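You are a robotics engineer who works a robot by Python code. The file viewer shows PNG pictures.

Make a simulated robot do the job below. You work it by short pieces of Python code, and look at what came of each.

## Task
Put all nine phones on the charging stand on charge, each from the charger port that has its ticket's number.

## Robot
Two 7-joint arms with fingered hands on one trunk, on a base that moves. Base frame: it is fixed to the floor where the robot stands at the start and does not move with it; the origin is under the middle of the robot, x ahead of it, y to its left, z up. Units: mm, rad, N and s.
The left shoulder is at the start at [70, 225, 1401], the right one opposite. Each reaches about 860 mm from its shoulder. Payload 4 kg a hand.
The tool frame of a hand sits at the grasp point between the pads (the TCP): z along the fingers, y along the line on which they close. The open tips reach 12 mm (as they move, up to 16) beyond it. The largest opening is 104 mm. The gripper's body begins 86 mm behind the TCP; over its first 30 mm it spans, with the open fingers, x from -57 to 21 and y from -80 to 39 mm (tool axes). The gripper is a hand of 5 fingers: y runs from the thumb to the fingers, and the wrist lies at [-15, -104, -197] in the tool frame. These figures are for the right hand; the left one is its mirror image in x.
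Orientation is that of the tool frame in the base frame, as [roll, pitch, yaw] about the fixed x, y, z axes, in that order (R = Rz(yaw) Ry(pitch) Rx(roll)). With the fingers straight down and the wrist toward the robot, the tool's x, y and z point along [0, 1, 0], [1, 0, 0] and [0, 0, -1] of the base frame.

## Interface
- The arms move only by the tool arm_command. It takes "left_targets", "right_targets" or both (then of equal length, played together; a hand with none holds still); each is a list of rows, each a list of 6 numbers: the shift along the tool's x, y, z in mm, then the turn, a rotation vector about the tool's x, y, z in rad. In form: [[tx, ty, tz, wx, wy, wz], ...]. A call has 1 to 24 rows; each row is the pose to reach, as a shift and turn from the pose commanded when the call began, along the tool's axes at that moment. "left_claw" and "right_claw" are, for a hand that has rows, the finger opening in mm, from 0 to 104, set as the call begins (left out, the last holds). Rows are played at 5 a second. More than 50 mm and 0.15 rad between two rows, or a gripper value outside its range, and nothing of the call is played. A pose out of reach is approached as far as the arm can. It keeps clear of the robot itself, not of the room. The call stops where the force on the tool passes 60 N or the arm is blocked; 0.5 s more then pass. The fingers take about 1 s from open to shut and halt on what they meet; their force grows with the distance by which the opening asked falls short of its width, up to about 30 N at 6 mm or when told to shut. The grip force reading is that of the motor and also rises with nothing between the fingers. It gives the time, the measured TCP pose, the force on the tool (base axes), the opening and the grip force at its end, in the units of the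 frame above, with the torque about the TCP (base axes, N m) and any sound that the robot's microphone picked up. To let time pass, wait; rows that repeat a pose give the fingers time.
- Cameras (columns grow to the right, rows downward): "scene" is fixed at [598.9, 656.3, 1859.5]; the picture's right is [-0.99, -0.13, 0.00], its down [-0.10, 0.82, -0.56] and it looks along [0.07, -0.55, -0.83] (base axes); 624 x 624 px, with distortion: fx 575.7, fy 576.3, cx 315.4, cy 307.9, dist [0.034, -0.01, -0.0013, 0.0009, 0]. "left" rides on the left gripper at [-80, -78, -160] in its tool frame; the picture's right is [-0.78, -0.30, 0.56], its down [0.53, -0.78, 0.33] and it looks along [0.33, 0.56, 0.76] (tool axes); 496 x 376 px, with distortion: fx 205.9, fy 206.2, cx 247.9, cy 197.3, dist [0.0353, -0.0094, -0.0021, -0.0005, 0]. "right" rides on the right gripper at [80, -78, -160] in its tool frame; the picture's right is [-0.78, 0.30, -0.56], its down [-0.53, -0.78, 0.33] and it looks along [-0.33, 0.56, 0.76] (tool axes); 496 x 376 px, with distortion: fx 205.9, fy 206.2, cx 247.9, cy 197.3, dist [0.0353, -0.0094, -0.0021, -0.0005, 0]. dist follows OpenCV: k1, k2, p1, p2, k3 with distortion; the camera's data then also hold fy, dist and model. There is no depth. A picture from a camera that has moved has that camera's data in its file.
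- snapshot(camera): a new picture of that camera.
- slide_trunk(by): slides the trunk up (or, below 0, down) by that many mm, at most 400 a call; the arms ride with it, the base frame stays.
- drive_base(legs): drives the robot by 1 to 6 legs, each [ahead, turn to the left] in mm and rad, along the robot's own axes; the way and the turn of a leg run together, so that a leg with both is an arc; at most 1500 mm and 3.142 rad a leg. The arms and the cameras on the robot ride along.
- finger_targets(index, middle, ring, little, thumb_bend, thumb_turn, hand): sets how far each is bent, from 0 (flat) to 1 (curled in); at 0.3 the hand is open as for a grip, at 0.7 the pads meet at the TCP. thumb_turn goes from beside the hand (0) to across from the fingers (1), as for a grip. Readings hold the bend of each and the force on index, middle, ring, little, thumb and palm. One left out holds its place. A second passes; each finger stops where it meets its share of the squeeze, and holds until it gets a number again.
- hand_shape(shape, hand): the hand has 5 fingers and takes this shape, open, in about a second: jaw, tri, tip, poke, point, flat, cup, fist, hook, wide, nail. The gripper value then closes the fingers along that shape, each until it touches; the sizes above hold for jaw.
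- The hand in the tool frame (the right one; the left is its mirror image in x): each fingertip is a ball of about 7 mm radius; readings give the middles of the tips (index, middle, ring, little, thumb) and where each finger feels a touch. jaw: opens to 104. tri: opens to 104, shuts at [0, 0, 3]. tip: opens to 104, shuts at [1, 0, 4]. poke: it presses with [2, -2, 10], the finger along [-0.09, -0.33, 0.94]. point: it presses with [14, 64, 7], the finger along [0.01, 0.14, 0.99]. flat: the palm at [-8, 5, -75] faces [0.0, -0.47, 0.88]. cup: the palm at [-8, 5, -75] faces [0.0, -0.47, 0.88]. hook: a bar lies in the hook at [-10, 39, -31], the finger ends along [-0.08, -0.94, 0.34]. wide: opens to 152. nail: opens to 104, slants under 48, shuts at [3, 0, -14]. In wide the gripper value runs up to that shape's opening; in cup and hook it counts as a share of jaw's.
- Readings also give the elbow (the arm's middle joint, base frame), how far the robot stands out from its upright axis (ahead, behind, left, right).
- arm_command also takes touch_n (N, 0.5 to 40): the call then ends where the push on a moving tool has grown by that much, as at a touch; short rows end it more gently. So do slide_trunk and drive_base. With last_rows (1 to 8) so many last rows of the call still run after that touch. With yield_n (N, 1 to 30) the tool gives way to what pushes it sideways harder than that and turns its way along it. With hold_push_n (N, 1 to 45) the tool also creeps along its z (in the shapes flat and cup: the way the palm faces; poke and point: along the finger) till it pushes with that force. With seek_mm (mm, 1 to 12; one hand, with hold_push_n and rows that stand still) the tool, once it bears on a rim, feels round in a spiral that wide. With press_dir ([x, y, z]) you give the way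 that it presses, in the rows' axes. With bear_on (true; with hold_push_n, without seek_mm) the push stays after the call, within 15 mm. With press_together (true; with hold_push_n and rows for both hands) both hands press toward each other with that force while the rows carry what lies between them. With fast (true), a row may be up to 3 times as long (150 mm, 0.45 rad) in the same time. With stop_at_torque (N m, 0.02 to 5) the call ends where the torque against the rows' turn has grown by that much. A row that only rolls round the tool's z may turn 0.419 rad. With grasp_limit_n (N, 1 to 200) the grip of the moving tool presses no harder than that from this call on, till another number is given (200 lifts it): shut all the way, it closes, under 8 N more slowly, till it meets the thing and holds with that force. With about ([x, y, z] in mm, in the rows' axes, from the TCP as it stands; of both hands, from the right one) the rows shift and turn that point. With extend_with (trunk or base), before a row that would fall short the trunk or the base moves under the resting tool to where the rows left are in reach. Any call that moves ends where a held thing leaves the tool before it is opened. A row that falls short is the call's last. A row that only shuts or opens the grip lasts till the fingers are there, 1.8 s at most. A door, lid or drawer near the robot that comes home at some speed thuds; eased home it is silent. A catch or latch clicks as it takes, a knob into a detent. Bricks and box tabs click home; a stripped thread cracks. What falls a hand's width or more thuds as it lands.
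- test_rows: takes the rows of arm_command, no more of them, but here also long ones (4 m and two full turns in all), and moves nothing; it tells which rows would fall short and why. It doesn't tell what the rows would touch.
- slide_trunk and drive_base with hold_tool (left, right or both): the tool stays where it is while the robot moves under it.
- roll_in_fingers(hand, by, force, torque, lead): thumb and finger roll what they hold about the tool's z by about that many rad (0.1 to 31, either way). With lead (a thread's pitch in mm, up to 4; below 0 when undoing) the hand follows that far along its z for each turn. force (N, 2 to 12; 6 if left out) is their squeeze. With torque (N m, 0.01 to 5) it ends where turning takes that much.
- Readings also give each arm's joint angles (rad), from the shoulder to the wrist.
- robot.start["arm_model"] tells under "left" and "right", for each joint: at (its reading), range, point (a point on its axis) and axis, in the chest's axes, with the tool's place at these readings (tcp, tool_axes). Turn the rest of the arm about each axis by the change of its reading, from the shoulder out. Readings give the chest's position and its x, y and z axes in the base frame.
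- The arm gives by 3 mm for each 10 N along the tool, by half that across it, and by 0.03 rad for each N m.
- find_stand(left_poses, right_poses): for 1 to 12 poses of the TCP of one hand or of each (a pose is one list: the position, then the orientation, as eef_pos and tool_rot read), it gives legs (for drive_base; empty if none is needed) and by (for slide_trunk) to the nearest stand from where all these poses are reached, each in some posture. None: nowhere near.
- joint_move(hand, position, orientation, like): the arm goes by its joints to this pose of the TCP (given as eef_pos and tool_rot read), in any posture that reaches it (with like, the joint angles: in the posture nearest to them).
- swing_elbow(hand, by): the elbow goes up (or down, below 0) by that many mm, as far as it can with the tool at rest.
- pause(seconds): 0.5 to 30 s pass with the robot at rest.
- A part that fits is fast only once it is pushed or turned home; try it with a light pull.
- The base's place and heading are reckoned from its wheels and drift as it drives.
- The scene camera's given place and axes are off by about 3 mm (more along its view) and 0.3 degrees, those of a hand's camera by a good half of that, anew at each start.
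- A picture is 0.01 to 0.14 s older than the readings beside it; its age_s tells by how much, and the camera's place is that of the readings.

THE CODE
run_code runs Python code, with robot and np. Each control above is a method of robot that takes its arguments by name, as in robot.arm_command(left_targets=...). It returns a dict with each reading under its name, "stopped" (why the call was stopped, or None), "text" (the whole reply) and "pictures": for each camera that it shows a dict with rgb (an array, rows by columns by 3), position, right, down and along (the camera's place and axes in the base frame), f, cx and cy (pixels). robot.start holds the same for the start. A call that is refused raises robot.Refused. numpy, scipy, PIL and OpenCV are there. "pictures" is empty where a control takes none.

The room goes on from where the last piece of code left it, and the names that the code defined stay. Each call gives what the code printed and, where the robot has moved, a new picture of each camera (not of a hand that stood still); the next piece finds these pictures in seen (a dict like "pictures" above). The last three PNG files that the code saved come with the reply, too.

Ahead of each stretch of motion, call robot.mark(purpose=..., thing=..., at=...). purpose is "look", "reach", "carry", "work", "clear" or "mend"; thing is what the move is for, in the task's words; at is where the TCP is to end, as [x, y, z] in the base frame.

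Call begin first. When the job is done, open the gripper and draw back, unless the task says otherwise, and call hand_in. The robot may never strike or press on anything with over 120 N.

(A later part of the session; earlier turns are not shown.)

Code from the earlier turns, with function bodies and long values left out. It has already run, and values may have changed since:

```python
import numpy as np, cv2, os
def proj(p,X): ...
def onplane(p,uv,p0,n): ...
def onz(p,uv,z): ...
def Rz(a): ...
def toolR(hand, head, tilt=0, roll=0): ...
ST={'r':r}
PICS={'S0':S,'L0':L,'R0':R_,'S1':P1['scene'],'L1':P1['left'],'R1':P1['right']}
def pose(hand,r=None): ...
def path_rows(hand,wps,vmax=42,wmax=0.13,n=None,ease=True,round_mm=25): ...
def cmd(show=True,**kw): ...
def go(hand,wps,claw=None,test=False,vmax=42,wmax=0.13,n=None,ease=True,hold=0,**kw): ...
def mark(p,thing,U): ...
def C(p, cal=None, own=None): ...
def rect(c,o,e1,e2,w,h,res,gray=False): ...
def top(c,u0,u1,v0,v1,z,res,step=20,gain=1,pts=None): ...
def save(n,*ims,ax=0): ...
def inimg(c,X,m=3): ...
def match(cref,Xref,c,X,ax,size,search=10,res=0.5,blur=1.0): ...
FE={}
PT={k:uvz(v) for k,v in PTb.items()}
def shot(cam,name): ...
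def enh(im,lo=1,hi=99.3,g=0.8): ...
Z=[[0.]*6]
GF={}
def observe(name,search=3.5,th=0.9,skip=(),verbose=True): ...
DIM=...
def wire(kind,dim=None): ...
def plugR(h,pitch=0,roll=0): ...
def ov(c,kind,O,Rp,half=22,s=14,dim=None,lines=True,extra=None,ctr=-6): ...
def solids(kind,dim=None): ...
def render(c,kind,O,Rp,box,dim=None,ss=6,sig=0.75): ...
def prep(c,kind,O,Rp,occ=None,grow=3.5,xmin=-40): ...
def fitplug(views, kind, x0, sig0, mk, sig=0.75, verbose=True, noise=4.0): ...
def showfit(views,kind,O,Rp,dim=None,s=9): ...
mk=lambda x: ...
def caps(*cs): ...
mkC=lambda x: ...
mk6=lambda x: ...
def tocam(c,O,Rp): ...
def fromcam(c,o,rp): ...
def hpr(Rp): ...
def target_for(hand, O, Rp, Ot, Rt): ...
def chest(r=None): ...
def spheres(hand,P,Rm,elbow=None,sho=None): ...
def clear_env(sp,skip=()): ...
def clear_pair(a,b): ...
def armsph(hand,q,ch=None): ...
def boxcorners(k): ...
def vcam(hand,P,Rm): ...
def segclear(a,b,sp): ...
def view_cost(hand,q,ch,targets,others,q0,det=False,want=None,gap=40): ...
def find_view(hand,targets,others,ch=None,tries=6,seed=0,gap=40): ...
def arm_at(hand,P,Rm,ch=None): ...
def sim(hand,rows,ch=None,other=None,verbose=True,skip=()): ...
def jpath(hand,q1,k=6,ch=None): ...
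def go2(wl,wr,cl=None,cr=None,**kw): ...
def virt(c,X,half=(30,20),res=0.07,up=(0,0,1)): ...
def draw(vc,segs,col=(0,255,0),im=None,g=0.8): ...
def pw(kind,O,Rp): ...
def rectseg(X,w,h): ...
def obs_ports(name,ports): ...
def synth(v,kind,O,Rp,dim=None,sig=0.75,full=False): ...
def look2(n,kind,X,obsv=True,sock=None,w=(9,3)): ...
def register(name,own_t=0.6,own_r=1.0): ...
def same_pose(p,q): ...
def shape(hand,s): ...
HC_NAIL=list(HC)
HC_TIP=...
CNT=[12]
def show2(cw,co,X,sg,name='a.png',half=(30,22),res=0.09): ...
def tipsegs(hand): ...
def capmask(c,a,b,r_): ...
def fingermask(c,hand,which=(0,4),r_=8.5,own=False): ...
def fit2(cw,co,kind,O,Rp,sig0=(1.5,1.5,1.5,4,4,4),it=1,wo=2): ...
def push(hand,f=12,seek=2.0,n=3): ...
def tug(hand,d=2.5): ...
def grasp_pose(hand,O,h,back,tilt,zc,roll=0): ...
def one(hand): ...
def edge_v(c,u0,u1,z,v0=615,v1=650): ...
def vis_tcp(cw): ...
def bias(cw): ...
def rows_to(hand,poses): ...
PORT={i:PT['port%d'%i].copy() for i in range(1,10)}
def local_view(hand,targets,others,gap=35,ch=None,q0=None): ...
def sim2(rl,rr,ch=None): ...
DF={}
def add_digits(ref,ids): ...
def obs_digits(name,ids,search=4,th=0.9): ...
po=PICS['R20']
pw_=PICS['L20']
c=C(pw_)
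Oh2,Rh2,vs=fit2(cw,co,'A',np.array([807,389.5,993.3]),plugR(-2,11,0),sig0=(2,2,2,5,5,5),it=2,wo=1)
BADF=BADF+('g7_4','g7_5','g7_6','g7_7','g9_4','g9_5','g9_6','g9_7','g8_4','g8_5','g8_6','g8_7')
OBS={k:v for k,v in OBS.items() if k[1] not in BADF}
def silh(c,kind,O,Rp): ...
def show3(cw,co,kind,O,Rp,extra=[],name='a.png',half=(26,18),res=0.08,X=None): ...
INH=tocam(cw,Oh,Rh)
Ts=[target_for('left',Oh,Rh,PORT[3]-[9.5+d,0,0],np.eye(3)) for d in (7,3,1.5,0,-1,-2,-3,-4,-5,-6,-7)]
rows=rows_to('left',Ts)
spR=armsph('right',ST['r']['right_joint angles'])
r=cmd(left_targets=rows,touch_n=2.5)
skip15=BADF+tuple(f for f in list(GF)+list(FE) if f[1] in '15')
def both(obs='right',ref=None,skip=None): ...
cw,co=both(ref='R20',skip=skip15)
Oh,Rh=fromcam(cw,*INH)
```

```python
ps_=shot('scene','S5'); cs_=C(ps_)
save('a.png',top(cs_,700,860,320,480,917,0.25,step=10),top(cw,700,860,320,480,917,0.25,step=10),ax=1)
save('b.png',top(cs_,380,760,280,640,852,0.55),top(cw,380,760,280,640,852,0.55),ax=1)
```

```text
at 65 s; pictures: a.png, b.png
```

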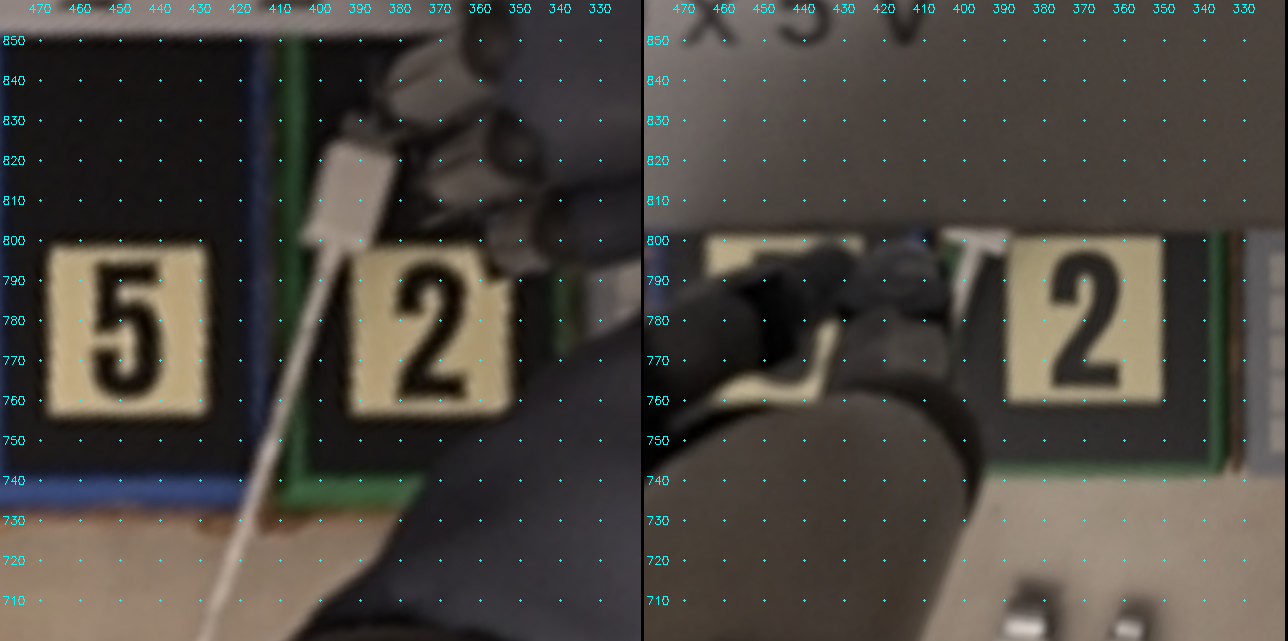

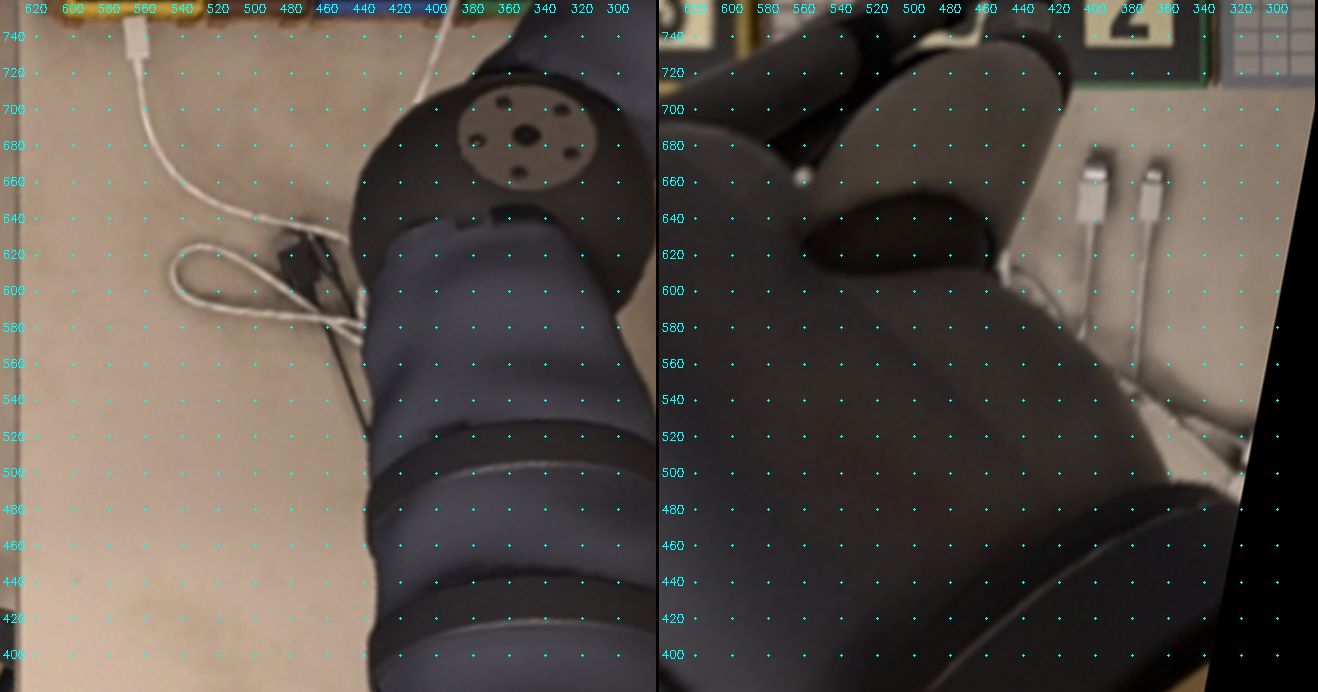

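```python
HC=HC_NAIL; ZP=PT['t2'][2]
OA=np.array([823,389.5,ZP+4]); hA=-15
NAILC={'left':np.array([-2.2,-1,-14.6]),'right':np.array([2.2,-0.5,-14.6])}
def nail_pose(hand,O,h,back,tilt,zs,hh=None,dz=0):
    # zs: surface height in the map; the point between the nail edges (tool z -6.5) comes to the surface (+2: TCP frame)
    Rg=toolR(hand,h if hh is None else hh,tilt); G=np.array(O,float)-Rz(h)[:,0]*back; G[2]=zs+2+5*np.sin(np.radians(abs(tilt)))+dz
    return G-Rg@np.array([0,-1.2,-6.5]),Rg
for hh,tilt in((-15,10),(-15,15),(-10,12),(-10,15),(-7,12)):
    T=nail_pose('left',OA,hA,16,tilt,ZP,hh); q,e,sp=arm_at('left',*T); d=clear_env(sp); print(hh,tilt,T[0].round(1),q.round(2),round(e,1),'charger %.1f'%d['charger'])
Tg=nail_pose('left',OA,hA,16,14,ZP,-11); q,e,spG=arm_at('left',*Tg)
Tp=(PORT[3]+[-18,0,0],toolR('left',0,14)); q,e,spP=arm_at('left',*Tp); print(q,e,clear_env(spP)['charger'])
Tv=local_view('right',[OA-[14,-4,0],PORT[3]-[12,0,0]],[spG,spP],gap=30)
```

```text
-15 10 [808.9 394.5 909.7] [ 0.98 -0.14 -1.62  0.81  0.51 -1.54  2.41] 0.1 charger -3.8
-15 15 [809.5 394.4 910.3] [ 0.97 -0.09 -1.64  0.91  0.45 -1.53  2.51] 0.0 charger 1.4
-10 12 [809.1 394.6 909.9] [ 0.97 -0.16 -1.61  0.78  0.5  -1.55  2.49] 0.1 charger 0.4
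-10 15 [809.4 394.5 910.3] [ 0.96 -0.13 -1.62  0.84  0.46 -1.55  2.55] 0.1 charger 3.5
-7 12 [809.  394.7 909.9] [ 0.97 -0.19 -1.59  0.72  0.51 -1.56  2.51] 0.1 charger 1.6
[ 1.07 -0.13 -1.51  0.96  0.56 -1.82  2.62] 0.010612340147582867 8.238329755426022
16.8 [ 0.43  0.79 -0.88  1.24 -0.08  1.2  -1.06] P [ 796.  207. 1104.] cam [777.  65. 972.] elb [ 472. -100. 1186.] {'env': ('stand', np.float64(28.16640903007533)), 'v': [(334, 9, 84, [134.0, 36.0], 28, -2), (329, -3, 83, [169.0, 104.0], 55, 8)]}
at 65 s; pictures: none, as the robot has not moved
```

```python
HC=HC_TIP
Rg=toolR('left',-10,16); Pb=np.array([772,402,965.]); P,Rm=pose('left')
wl=[(P+[-18,2,-2],Rm),(Pb,Rg)]
n=7; rl=path_rows('left',wl,n=n); rr=path_rows('right',[Tv],n=n); sim2(rl,rr)
mark('mend','USB-A plug of phone 3',Pb)
r=cmd(left_targets=rl,right_targets=rr)
r=shape('left','nail'); HC=HC_NAIL
CNT[0]+=1; n=CNT[0]; pw_=shot('left','L%d'%n); po=shot('right','R%d'%n); RV=po['name']
observe(pw_['name'],skip=skip15); register(pw_['name']); obs_ports(RV,(3,4,5,6,7)); register(RV)
cw,co=C(pw_),C(po)
vs=[prep(cw,'A',OA,plugR(hA),None,grow=3)]; vs[0]['ao']=False
x=fitplug(vs,'A',[*OA,hA,0,0],[3,3,.05,5,.2,.2],mk6); OA,RA=x[:3],plugR(*x[3:])
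show3(cw,co,'A',OA,RA,half=(32,22),res=0.1)
ps_=shot('scene','S6'); save('b.png',top(C(ps_),380,760,280,640,852,0.55),top(cw,380,760,280,640,852,0.55),ax=1)
```

```text
7 rows {'l:charger': (15.8, 0), 'l:ik': (-0.2, 0), 'r:stand': (12.3, 2), 'r:charger': (27.5, 0), 'r:blue': (32.5, 0), 'r:ik': (-0.2, 6), 'pair': (25.9, 0)} [ 1.01  0.03 -1.6   1.26  0.48 -1.79  2.65] [ 0.43  0.79 -0.88  1.24 -0.08  1.2  -1.07]
t 67.1 stopped None
  left P [772.1 402.4 965.5] h/t/r [-9.8 16.   0.1] F [-0.3  0.6  0.2] w 0.0 g 20.3 tips [-1.6, 2.6, 4.2] [1.8, -8.4, 4.1] ff [0.0, 0.1, 0.0, 0.0, 0.0, 0.0] elb [ 551.  581. 1226.] q [ 1.02  0.03 -1.62  1.25  0.5  -1.78  2.66]
  right P [ 796.8  207.2 1103.8] h/t/r [-141.  -117.8    8.9] F [ 0.5 -0.7 -0.7] w 19.8 g 0.0 tips [2.9, 16.8, -14.7] [1.9, -17.6, -14.3] ff [0.0, 0.0, 0.1, 0.0, 0.1, 0.0] elb [ 470.  -99. 1184.] q [ 0.43  0.79 -0.87  1.23 -0.1   1.2  -1.05]
  >> left joints allow a turn about the tool's z of: [6.283, -1.047] | right joints allow a turn about the tool's z of: [6.283, -2.269]
t 68.1 stopped None
  left P [771.8 402.7 966.2] h/t/r [-9.7 15.9  0. ] F [0.3 0.2 0.8] w 94.7 g 0.2 tips [-1.1, 51.7, 4.4] [-0.6, -56.6, 3.9] ff [0.0, 0.1, 0.0, 0.0, 0.0, 0.0] elb [ 551.  580. 1226.] q [ 1.02  0.03 -1.61  1.25  0.5  -1.78  2.66]
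L22 7 feats; shift [-0.93  1.06] [0.6  0.52]
L22 own [ 1.01  0.16  0.3  -0.19  0.82  0.1 ] rms px 0.32
R22 3 [ 0.   -1.42  0.36] 42
R22 4 [ 0.   -1.9   0.74] 38
R22 5 [ 0.   -0.49  0.14] 40
R22 6 [ 0.   -1.81  1.05] 49
R22 7 [ 0.   -0.3   0.49] 60
R22 own [-0.11 -0.44 -0.39  0.2   0.22  0.28] rms px 0.37
 fit [820.26 390.03 917.26 -18.08  -0.05  -0.08] sd [0.05 0.06 0.05 0.2  0.2  0.2 ] rms 5.2
at 68 s; pictures: scene, right, left, a.png, b.png
```

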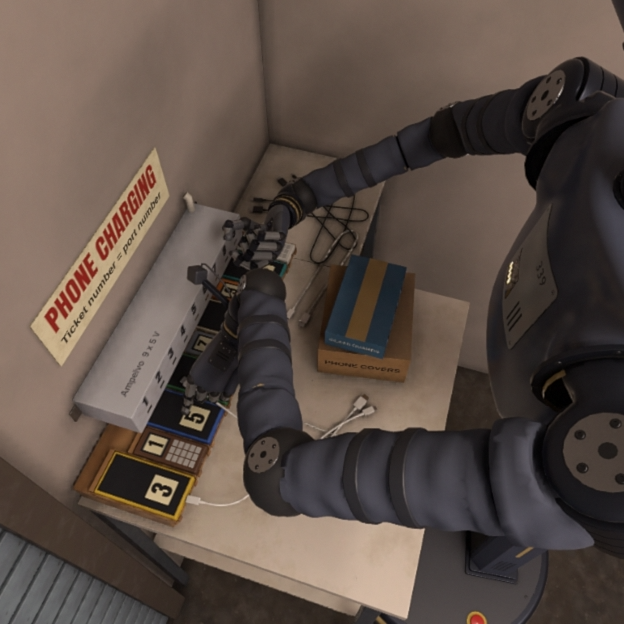

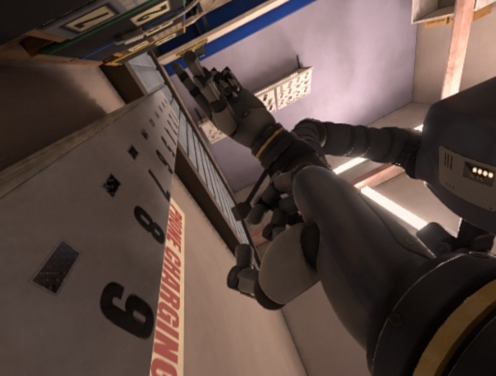

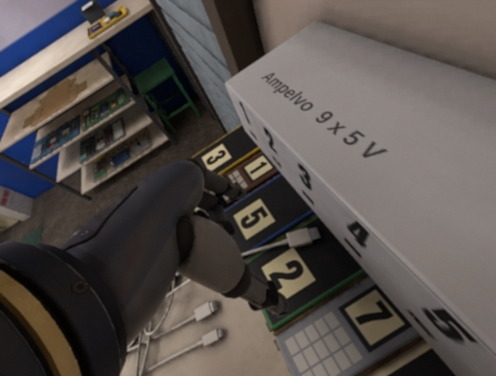

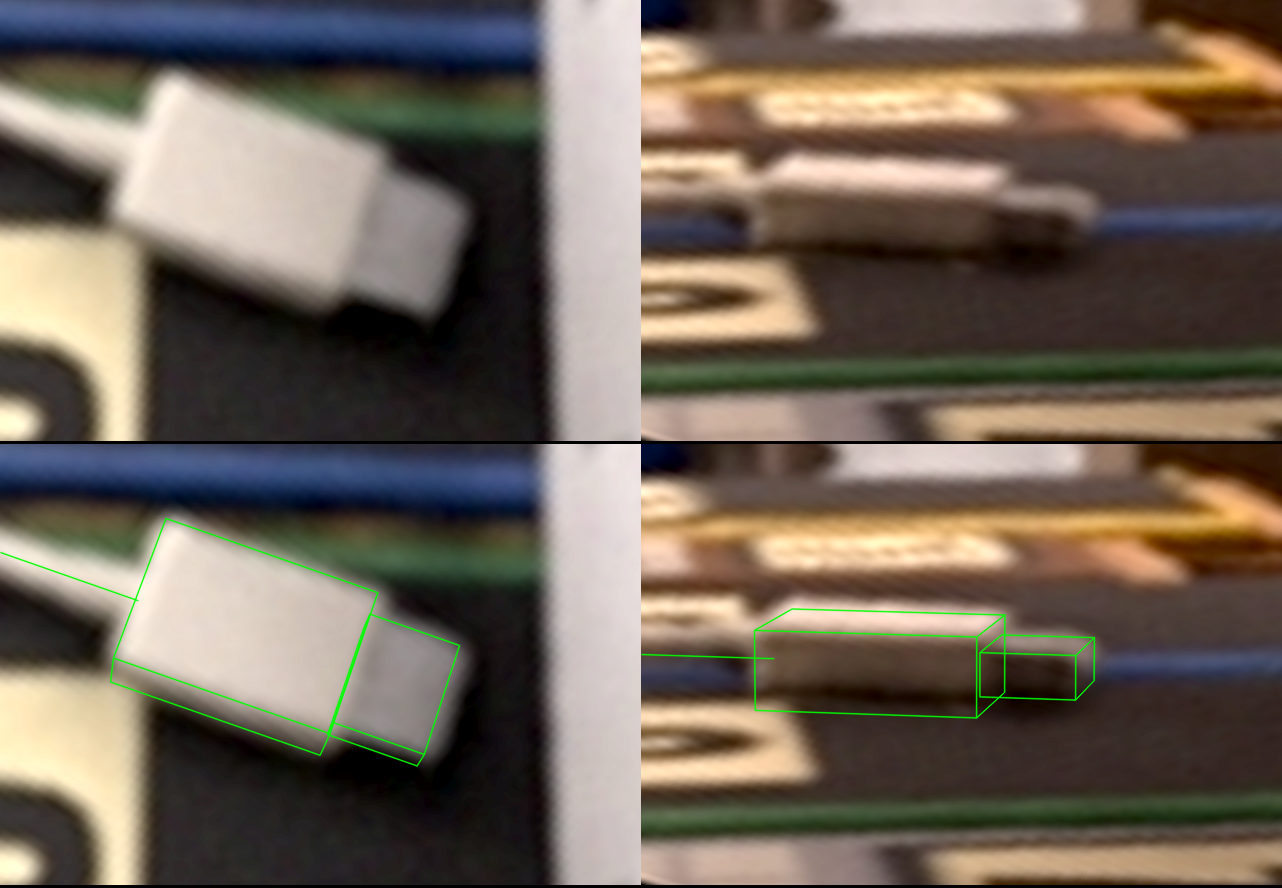

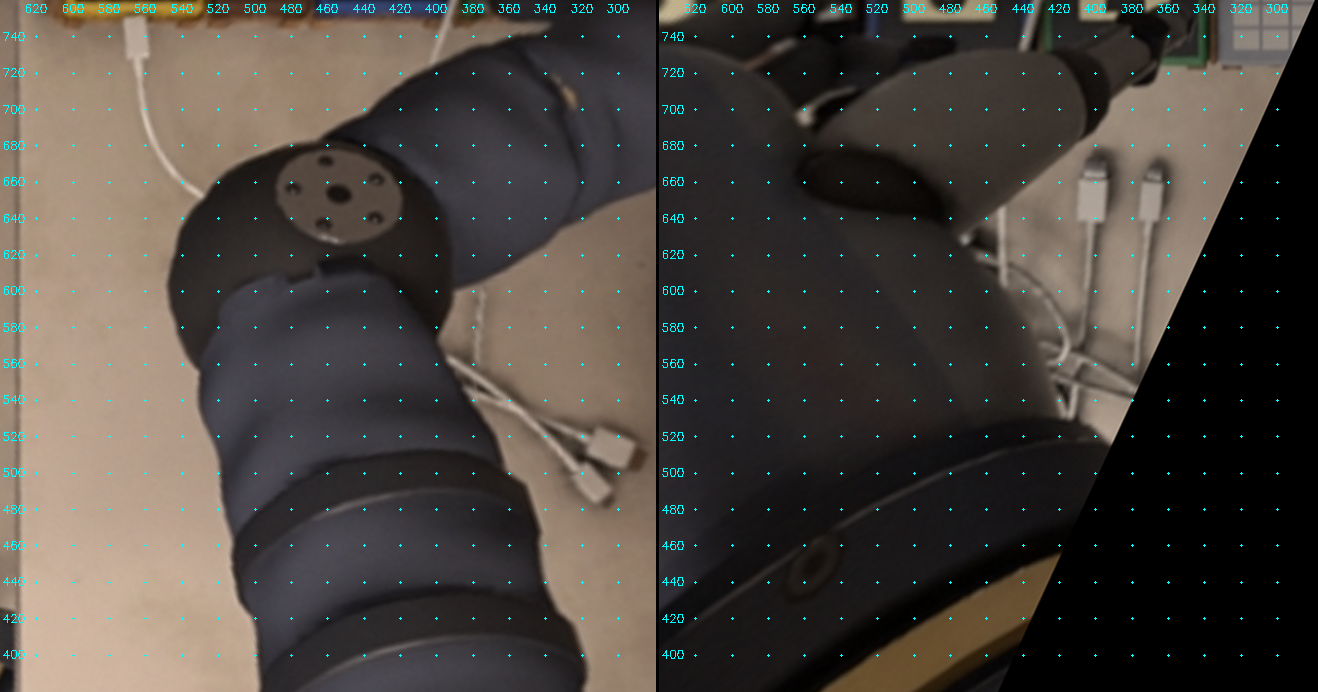

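```python
b=bias(cw); print('bias',b)
Pg,Rg=nail_pose('left',OA,-18,15.5,14,ZP,-15); Pg=Pg+b
spR=armsph('right',ST['r']['right_joint angles'])
wp=[(Pg+[-10,2,26],Rg),(Pg+[0,0,7],Rg)]
q,w_=sim('left',path_rows('left',wp+[(Pg,Rg)],n=8),other=spR)
assert w_['charger'][0]>2 and w_['other'][0]>15
mark('reach','USB-A plug of phone 3',Pg)
r=go('left',wp,claw=26,n=7)
r=cmd(left_targets=rows_to('left',[(Pg+[0,0,dz],Rg) for dz in (5,3.5,2,0.5,-1,-2.5,-4)]),touch_n=2.5); print(r.get('left_touch'),'aim',Pg)
cw,co=both(ref=RV,skip=skip15); show3(cw,co,'A',OA,RA,tipsegs('left'),half=(32,22),res=0.1)
```

```text
bias [ 0.06 -0.33  1.58]
left 8 rows; q [ 0.98 -0.09 -1.66  0.92  0.48 -1.53  2.51] {'stand': (3.9, 7), 'charger': (2.3, 6), 'other': (36.9, 7), 'ikerr': (-0.1, 0)}
t 70.1 stopped None
  left P [808.4 395.3 916.2] h/t/r [-15.2  14.   -0.3] F [-0.8  0.5 -0.4] w 26.3 g 0.1 tips [-2.3, 18.9, -13.8] [-2.9, -21.0, -15.5] ff [0.0, 0.0, 0.0, 0.0, 0.0, 0.1] elb [ 545.  542. 1218.] q [ 0.97 -0.08 -1.61  0.93  0.44 -1.55  2.48]
  >> left joints allow a turn about the tool's z of: [3.665, -0.524]
t 71.8 stopped None
  left P [806.4 394.7 909.7] h/t/r [-15.3  13.7   0.1] F [-0.5  0.4 -0.4] w 26.3 g 0.1 tips [-1.7, 20.2, -14.1] [-1.3, -20.5, -13.9] ff [0.0, 0.0, 0.1, 0.0, 0.0, 0.1] elb [ 545.  538. 1214.] q [ 0.96 -0.1  -1.61  0.89  0.44 -1.54  2.48]
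  >> left joints allow a turn about the tool's z of: [3.491, -0.524]
None aim [807.41 395.25 911.74]
L23 own [ 0.81  0.32  0.52 -0.5   1.    0.07] rms px 0.16
at 72 s; pictures: scene, left, a.png
```

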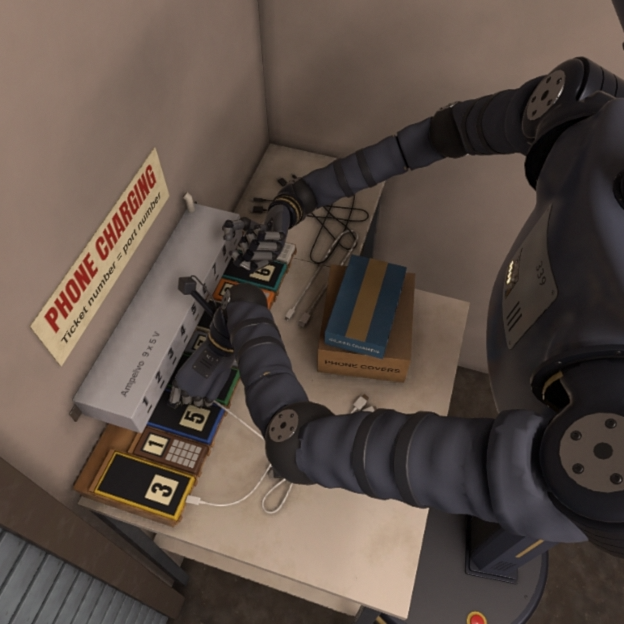

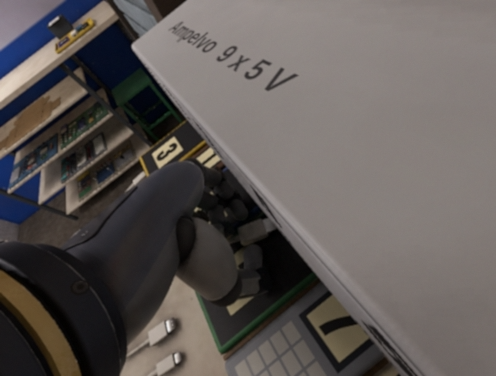

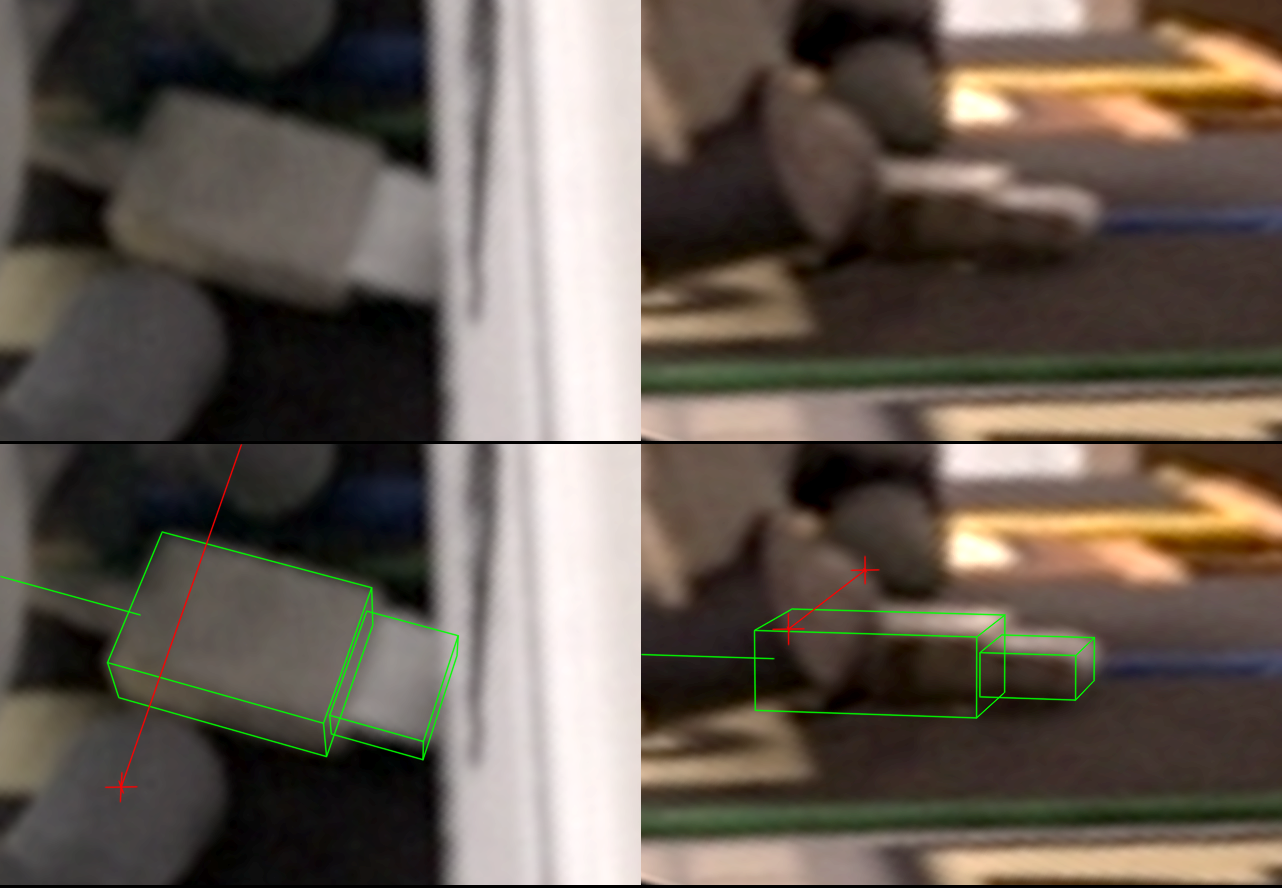

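```python
P,Rm=pose('left'); pdn=[float(a) for a in Rm.T@np.array([0,0,-1.])]
r=cmd(left_targets=Z*5,hold_push_n=3,press_dir=pdn); print(r.get('left_touch'),r.get('left_mean force'))
mark('work','grip the USB-A plug of phone 3',pose('left')[0])
r=cmd(left_targets=Z*5,left_claw=0,grasp_limit_n=5,hold_push_n=3,press_dir=pdn); print(r.get('left_touch'),r.get('left_mean force'))
cw,co=both(ref=RV,skip=skip15); show3(cw,co,'A',OA,RA,tipsegs('left'),half=(32,22),res=0.1)
```

```text
t 73.3 stopped None
  left P [807.5 393.7 906.3] h/t/r [-15.3  13.8   0.1] F [ 0.4 -0.8  3.6] w 26.3 g 0.0 tips [-1.7, 20.2, -14.1] [-1.3, -20.5, -13.9] ff [1.2, 0.0, 0.0, 0.0, 2.3, 0.1] elb [ 541.  535. 1214.] q [ 0.95 -0.1  -1.61  0.89  0.43 -1.53  2.48]
  >> left joints allow a turn about the tool's z of: [3.491, -0.349]
[[2.4, 16.3, -7.3], None, None, None, [2.4, -18.9, -7.1]] [0.17, -0.18, 2.02]
t 75.2 stopped None
  left P [806.3 394.1 906.7] h/t/r [-15.3  13.8   0.2] F [ 0.7 -0.3  2.2] w 15.0 g 4.0 tips [-2.3, 15.1, -13.4] [-2.8, -11.9, -15.9] ff [3.3, 0.0, 0.0, 0.1, 3.7, 0.1] elb [ 541.  535. 1214.] q [ 0.95 -0.1  -1.61  0.88  0.43 -1.53  2.48]
  >> left joints allow a turn about the tool's z of: [3.491, -0.349]
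[[-0.8, 12.4, -12.1], None, None, None, [-0.3, -9.5, -14.0]] [-0.11, -0.49, 2.67]
L24 own [ 0.32  0.17  0.15 -0.17  0.5   0.09] rms px 0.16
at 75 s; pictures: scene, left, a.png
```

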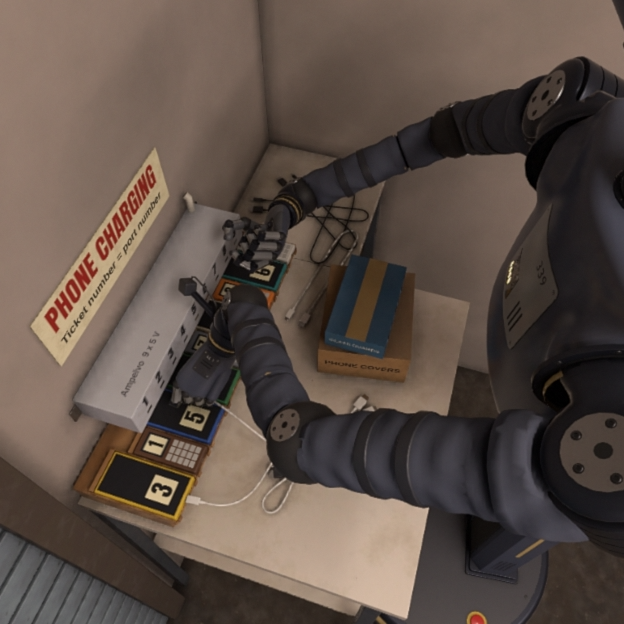

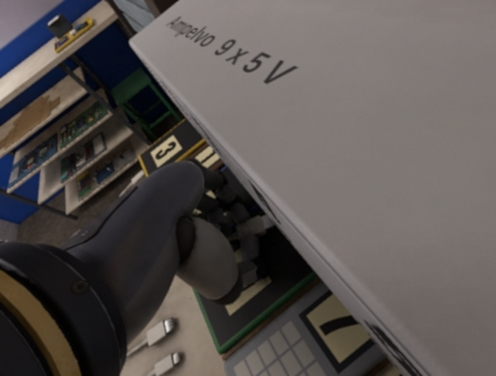

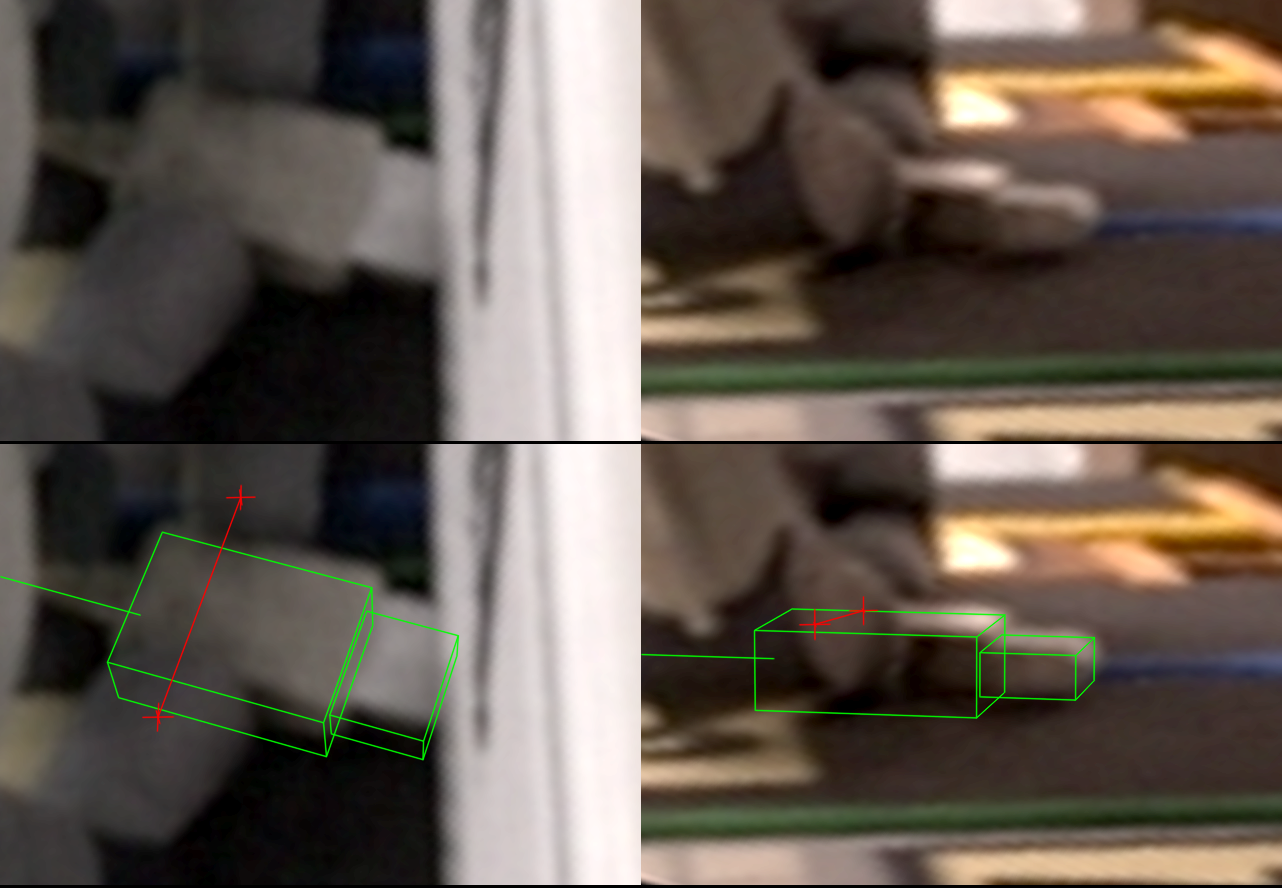

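```python
r=cmd(left_targets=Z*4,grasp_limit_n=18,left_claw=0); print(r.get('left_touch'))
P,Rm=pose('left')
mark('carry','USB-A plug of phone 3 to port 3',P+[-12,1,24])
r=go('left',[(P+[-2,0,8],Rm),(P+[-12,1,24],Rm)],n=4,ease=False,hold=1); print(r.get('left_touch'))
cw,co=both(ref=RV,skip=skip15); Oh=OA+[0.5,1.7,0]+pose('left')[0]-P; Rh=plugR(-14)
show3(cw,co,'A',Oh,Rh,tipsegs('left'),half=(32,22),res=0.1)
```

```text
t 76.2 stopped None
  left P [806.  394.1 906.8] h/t/r [-15.3  13.8   0.2] F [-0.5  0.   2.9] w 13.8 g 17.8 tips [-4.9, 14.8, -14.2] [-2.9, -12.1, -15.9] ff [15.1, 0.0, 0.0, 0.0, 15.6, 0.1] elb [ 541.  535. 1214.] q [ 0.95 -0.1  -1.61  0.88  0.43 -1.53  2.48]
  >> left joints allow a turn about the tool's z of: [3.491, -0.349]
[[-1.5, 10.2, -10.0], None, None, None, [-2.8, -7.2, -10.9]]
t 77.4 stopped None
  left P [794.4 395.6 929.7] h/t/r [-15.3  13.8   0.2] F [ 0.1  0.8 -0.1] w 12.7 g 8.1 tips [-3.0, 13.3, -12.7] [-3.7, -12.2, -15.2] ff [6.1, 0.0, 0.0, 0.0, 6.4, 0.1] elb [ 545.  556. 1215.] q [ 0.97 -0.04 -1.6   1.05  0.43 -1.63  2.5 ]
  >> left joints allow a turn about the tool's z of: [4.014, -0.873]
[[-1.2, 9.1, -12.5], None, None, None, [-1.2, -7.6, -13.2]]
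L25 own [ 0.9   0.03  0.76 -0.24  0.97  0.01] rms px 0.06
at 77 s; pictures: scene, left, a.png
```

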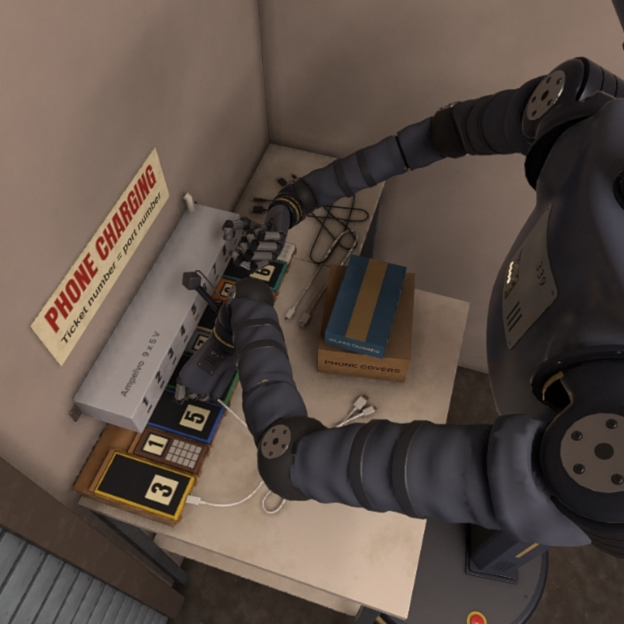

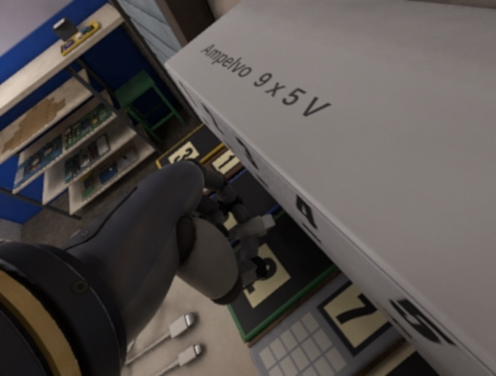

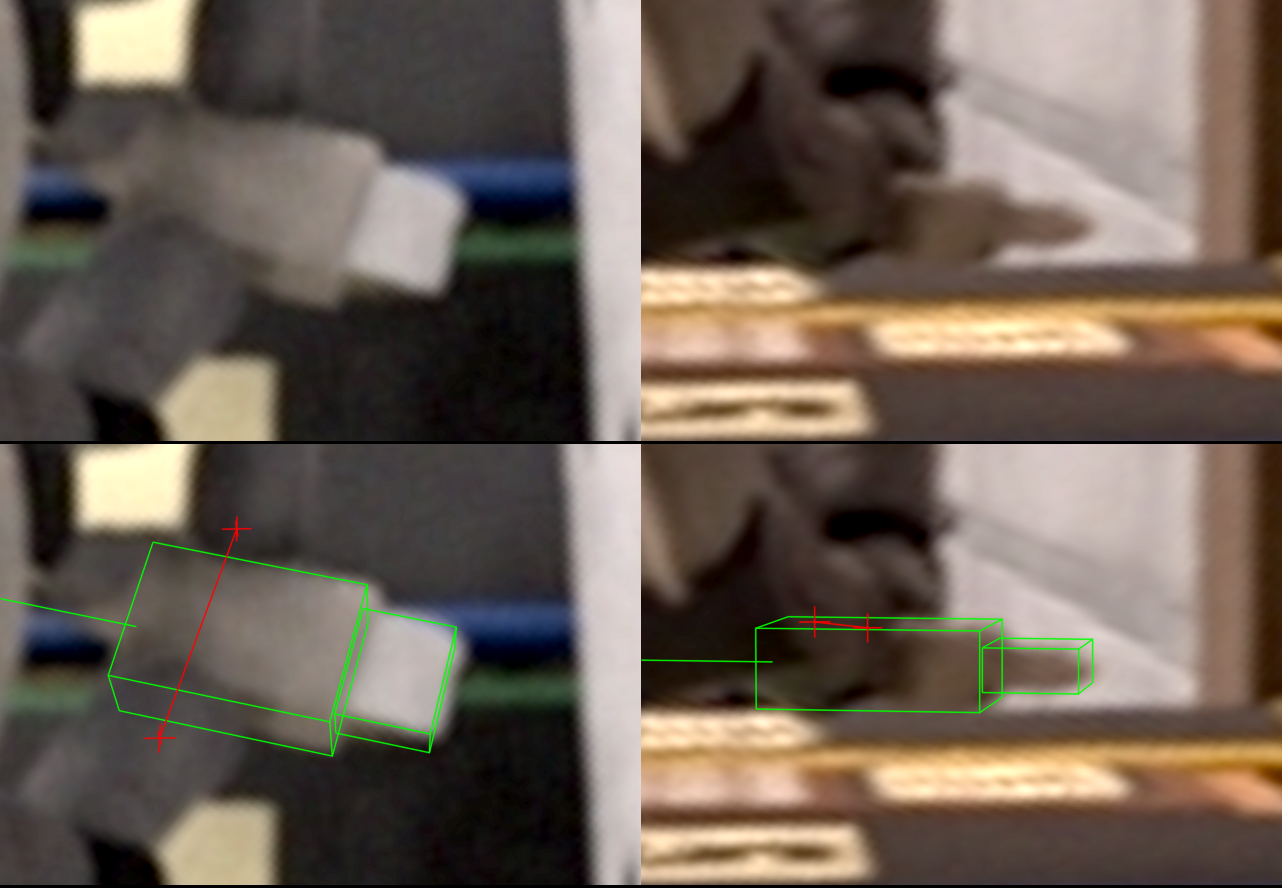

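```python
r=cmd(left_targets=Z*4,grasp_limit_n=16,left_claw=0); print(r.get('left_touch'),r['left_bend'])
cw,co=both(ref=RV,skip=skip15)
show3(cw,co,'A',Oh,Rh,tipsegs('left'),half=(32,22),res=0.1)
```

```text
t 78.4 stopped None
  left P [794.5 395.2 929.5] h/t/r [-15.3  13.8   0.2] F [-0.2 -0.1  0.2] w 12.8 g 7.0 tips [-3.0, 13.3, -12.7] [-3.7, -12.2, -15.2] ff [6.2, 0.0, 0.1, 0.1, 6.3, 0.1] elb [ 545.  555. 1215.] q [ 0.97 -0.04 -1.6   1.05  0.43 -1.63  2.5 ]
  >> left joints allow a turn about the tool's z of: [4.014, -0.873]
[[-1.3, 9.1, -11.1], None, None, None, [-1.4, -6.1, -12.4]] [0.73, 1.0, 1.0, 1.0, 0.5, 1.0]
L26 own [ 0.97 -0.12  0.88 -0.21  0.92 -0.1 ] rms px 0.06
at 78 s; pictures: scene, a.png
```

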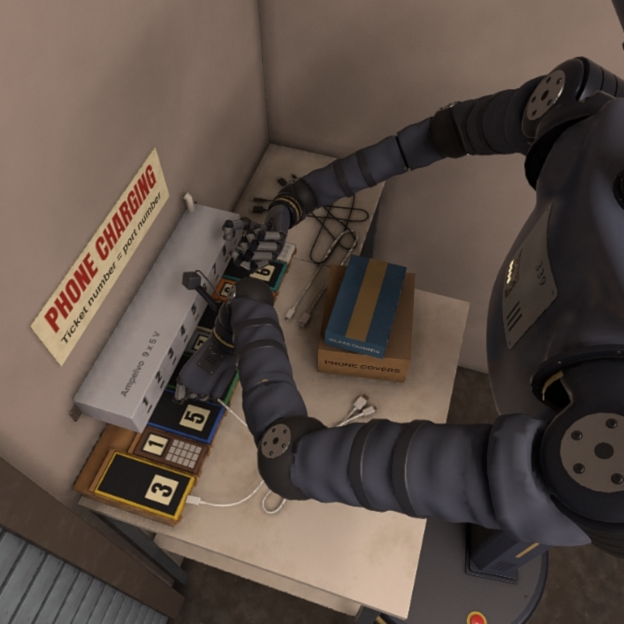

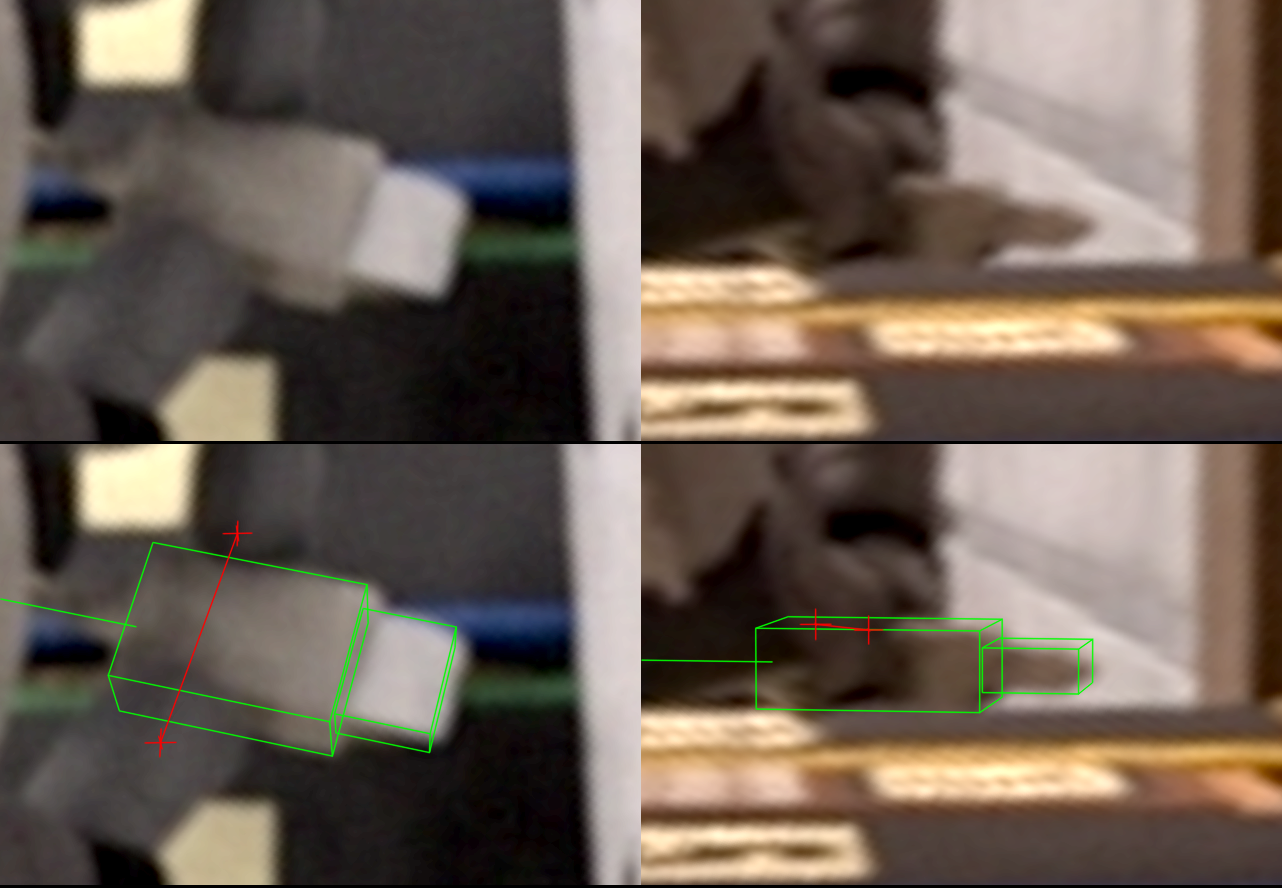

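```python
vs=[prep(cw,'A',Oh,Rh,fingermask(cw,'left',r_=8),grow=3)]; vs[0]['ao']=False
x=fitplug(vs,'A',[*(Oh+[0.5,0,-0.3]),-14,-1,0],[1,1,.1,3,.5,.5],mk6); Oh,Rh=x[:3],plugR(*x[3:])
INH=tocam(cw,Oh,Rh)
T=target_for('left',Oh,Rh,PORT[3]-[9.5+6,0,0],np.eye(3)); P,Rm=pose('left')
wp=[(np.array([T[0][0]-6,T[0][1]+1,960]),toolR('left',-8,14)),(T[0]-[3,0,3],T[1]),T]
q,w_=sim('left',path_rows('left',wp,vmax=16),other=spR); assert w_['charger'][0]>6 and w_['other'][0]>15
mark('carry','USB-A plug of phone 3 to port 3',T[0])
r=go('left',wp,vmax=16); print(r.get('left_touch'))
cw,co=both(ref=RV,skip=skip15); Oh,Rh=fromcam(cw,*INH); print(Oh,hpr(Rh))
show3(cw,co,'A',Oh,Rh,rectseg(PORT[3],13,5.5))
```

```text
fit [810.33 393.16 939.78 -14.96  -0.87  -0.54] sd [0.06 0.08 0.12 0.44 0.47 0.57] rms 3.4
left 6 rows; q [ 1.02 -0.12 -1.49  1.    0.49 -1.84  2.63] {'stand': (27.5, 0), 'charger': (14.9, 0), 'ikerr': (-0.1, 0)}
t 80.3 stopped None
  left P [795.3 389.9 983.6] h/t/r [-0.2 14.8  1. ] F [ 0.3 -0.6  0. ] w 13.7 g 6.9 tips [-3.3, 14.1, -14.0] [-3.5, -13.7, -16.7] ff [6.0, 0.1, 0.1, 0.1, 6.0, 0.0] elb [ 555.  530. 1230.] q [ 1.02 -0.12 -1.5   1.    0.49 -1.85  2.64]
  >> left joints allow a turn about the tool's z of: [4.887, -0.698]
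[[-0.9, 8.8, -12.3], None, None, None, [-1.8, -7.0, -13.1]]
L27 own [ 0.54 -0.05 -0.06  0.48  0.65  0.48] rms px 0.20
[811.43 389.91 994.39] [0.   0.16 0.32]
at 80 s; pictures: scene, left, a.png
```

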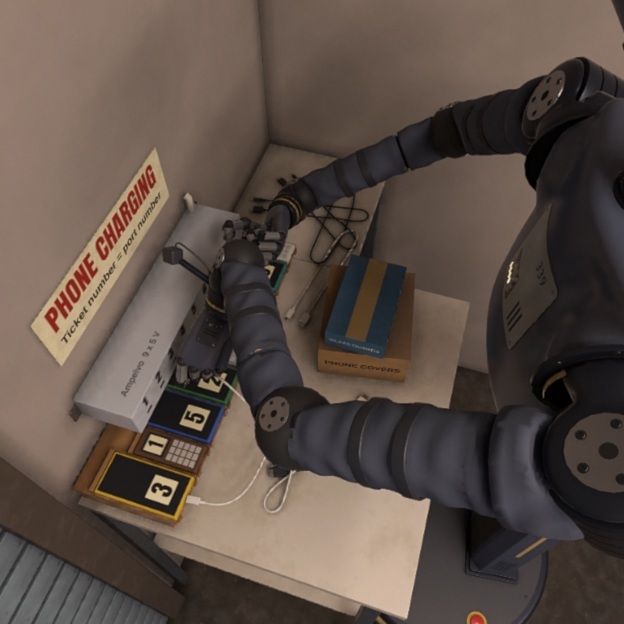

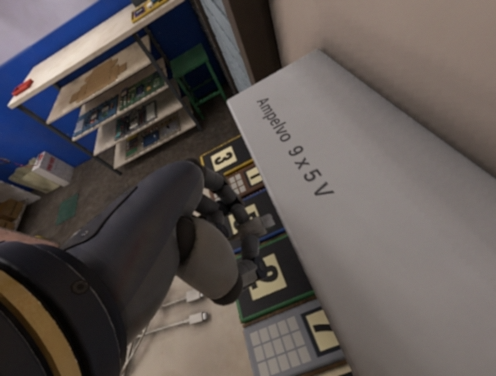

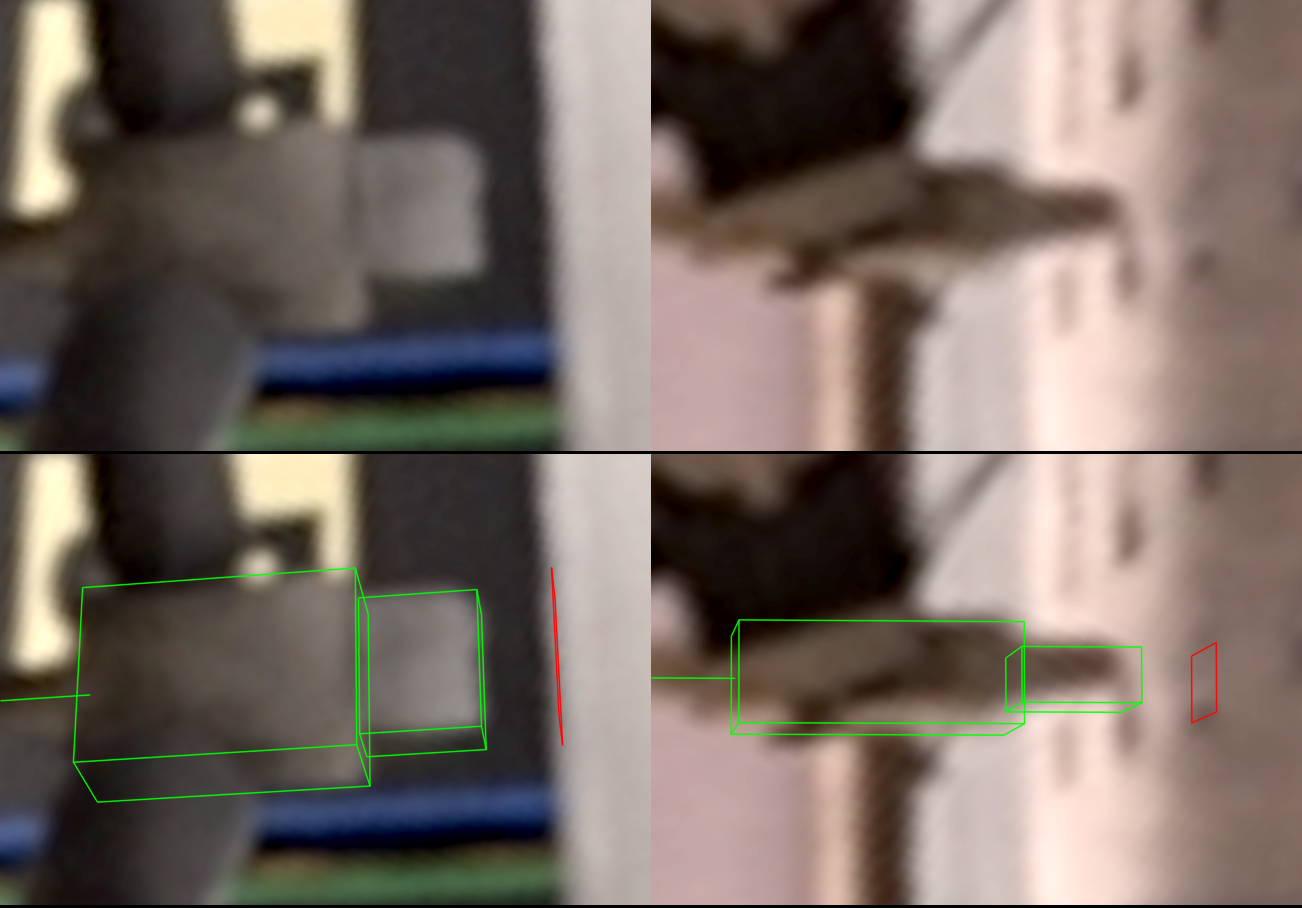

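```python
Oh=np.array([811.5,390.4,994.6]); Rh=plugR(0,0.5,0.3); INH=tocam(cw,Oh,Rh)
Ts=[target_for('left',Oh,Rh,PORT[3]-[9.5+d,0,0],np.eye(3)) for d in (3.5,1.5,0.3,-0.7,-1.7,-2.7,-3.7,-4.7,-5.7)]
mark('work','USB-A plug into port 3',Ts[-1][0])
r=cmd(left_targets=rows_to('left',Ts),touch_n=2.5); print(r.get('left_touch'))
cw,co=both(ref=RV,skip=skip15); Oh,Rh=fromcam(cw,*INH); print(Oh,hpr(Rh))
show3(cw,co,'A',Oh,Rh,sum([rectseg(PORT[i],13,5.5) for i in(1,2,3,4)],[]))
```

```text
t 82.7 stopped stopped in row 9 (left hand): the force on the tool changed by as much as was asked; the commanded pose now lies on the row's line, as far along as the tool got
  left P [805.2 389.1 983.7] h/t/r [-0.2 14.6  0.3] F [-0.7 -0.1  0.5] w 13.8 g 10.9 tips [-3.3, 14.1, -14.0] [-2.6, -12.4, -16.3] ff [9.0, 0.1, 0.1, 0.0, 9.2, 0.1] elb [ 555.  525. 1233.] q [ 1.03 -0.14 -1.48  0.95  0.49 -1.82  2.61]
  >> left joints allow a turn about the tool's z of: [4.538, -0.524] | stopped in row 9 (left hand): the force on the tool changed by as much as was asked; the commanded pose now lies on the row's line, as far along as the tool got
[[-0.8, 8.9, -10.5], None, None, None, [-0.8, -7.3, -12.3]]
L28 own [ 0.61  0.47  1.13  0.07  0.1  -0.62] rms px 0.29
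[820.84 390.85 994.96] [-0.02  0.24 -0.38]
at 83 s; pictures: scene, left, a.png
```

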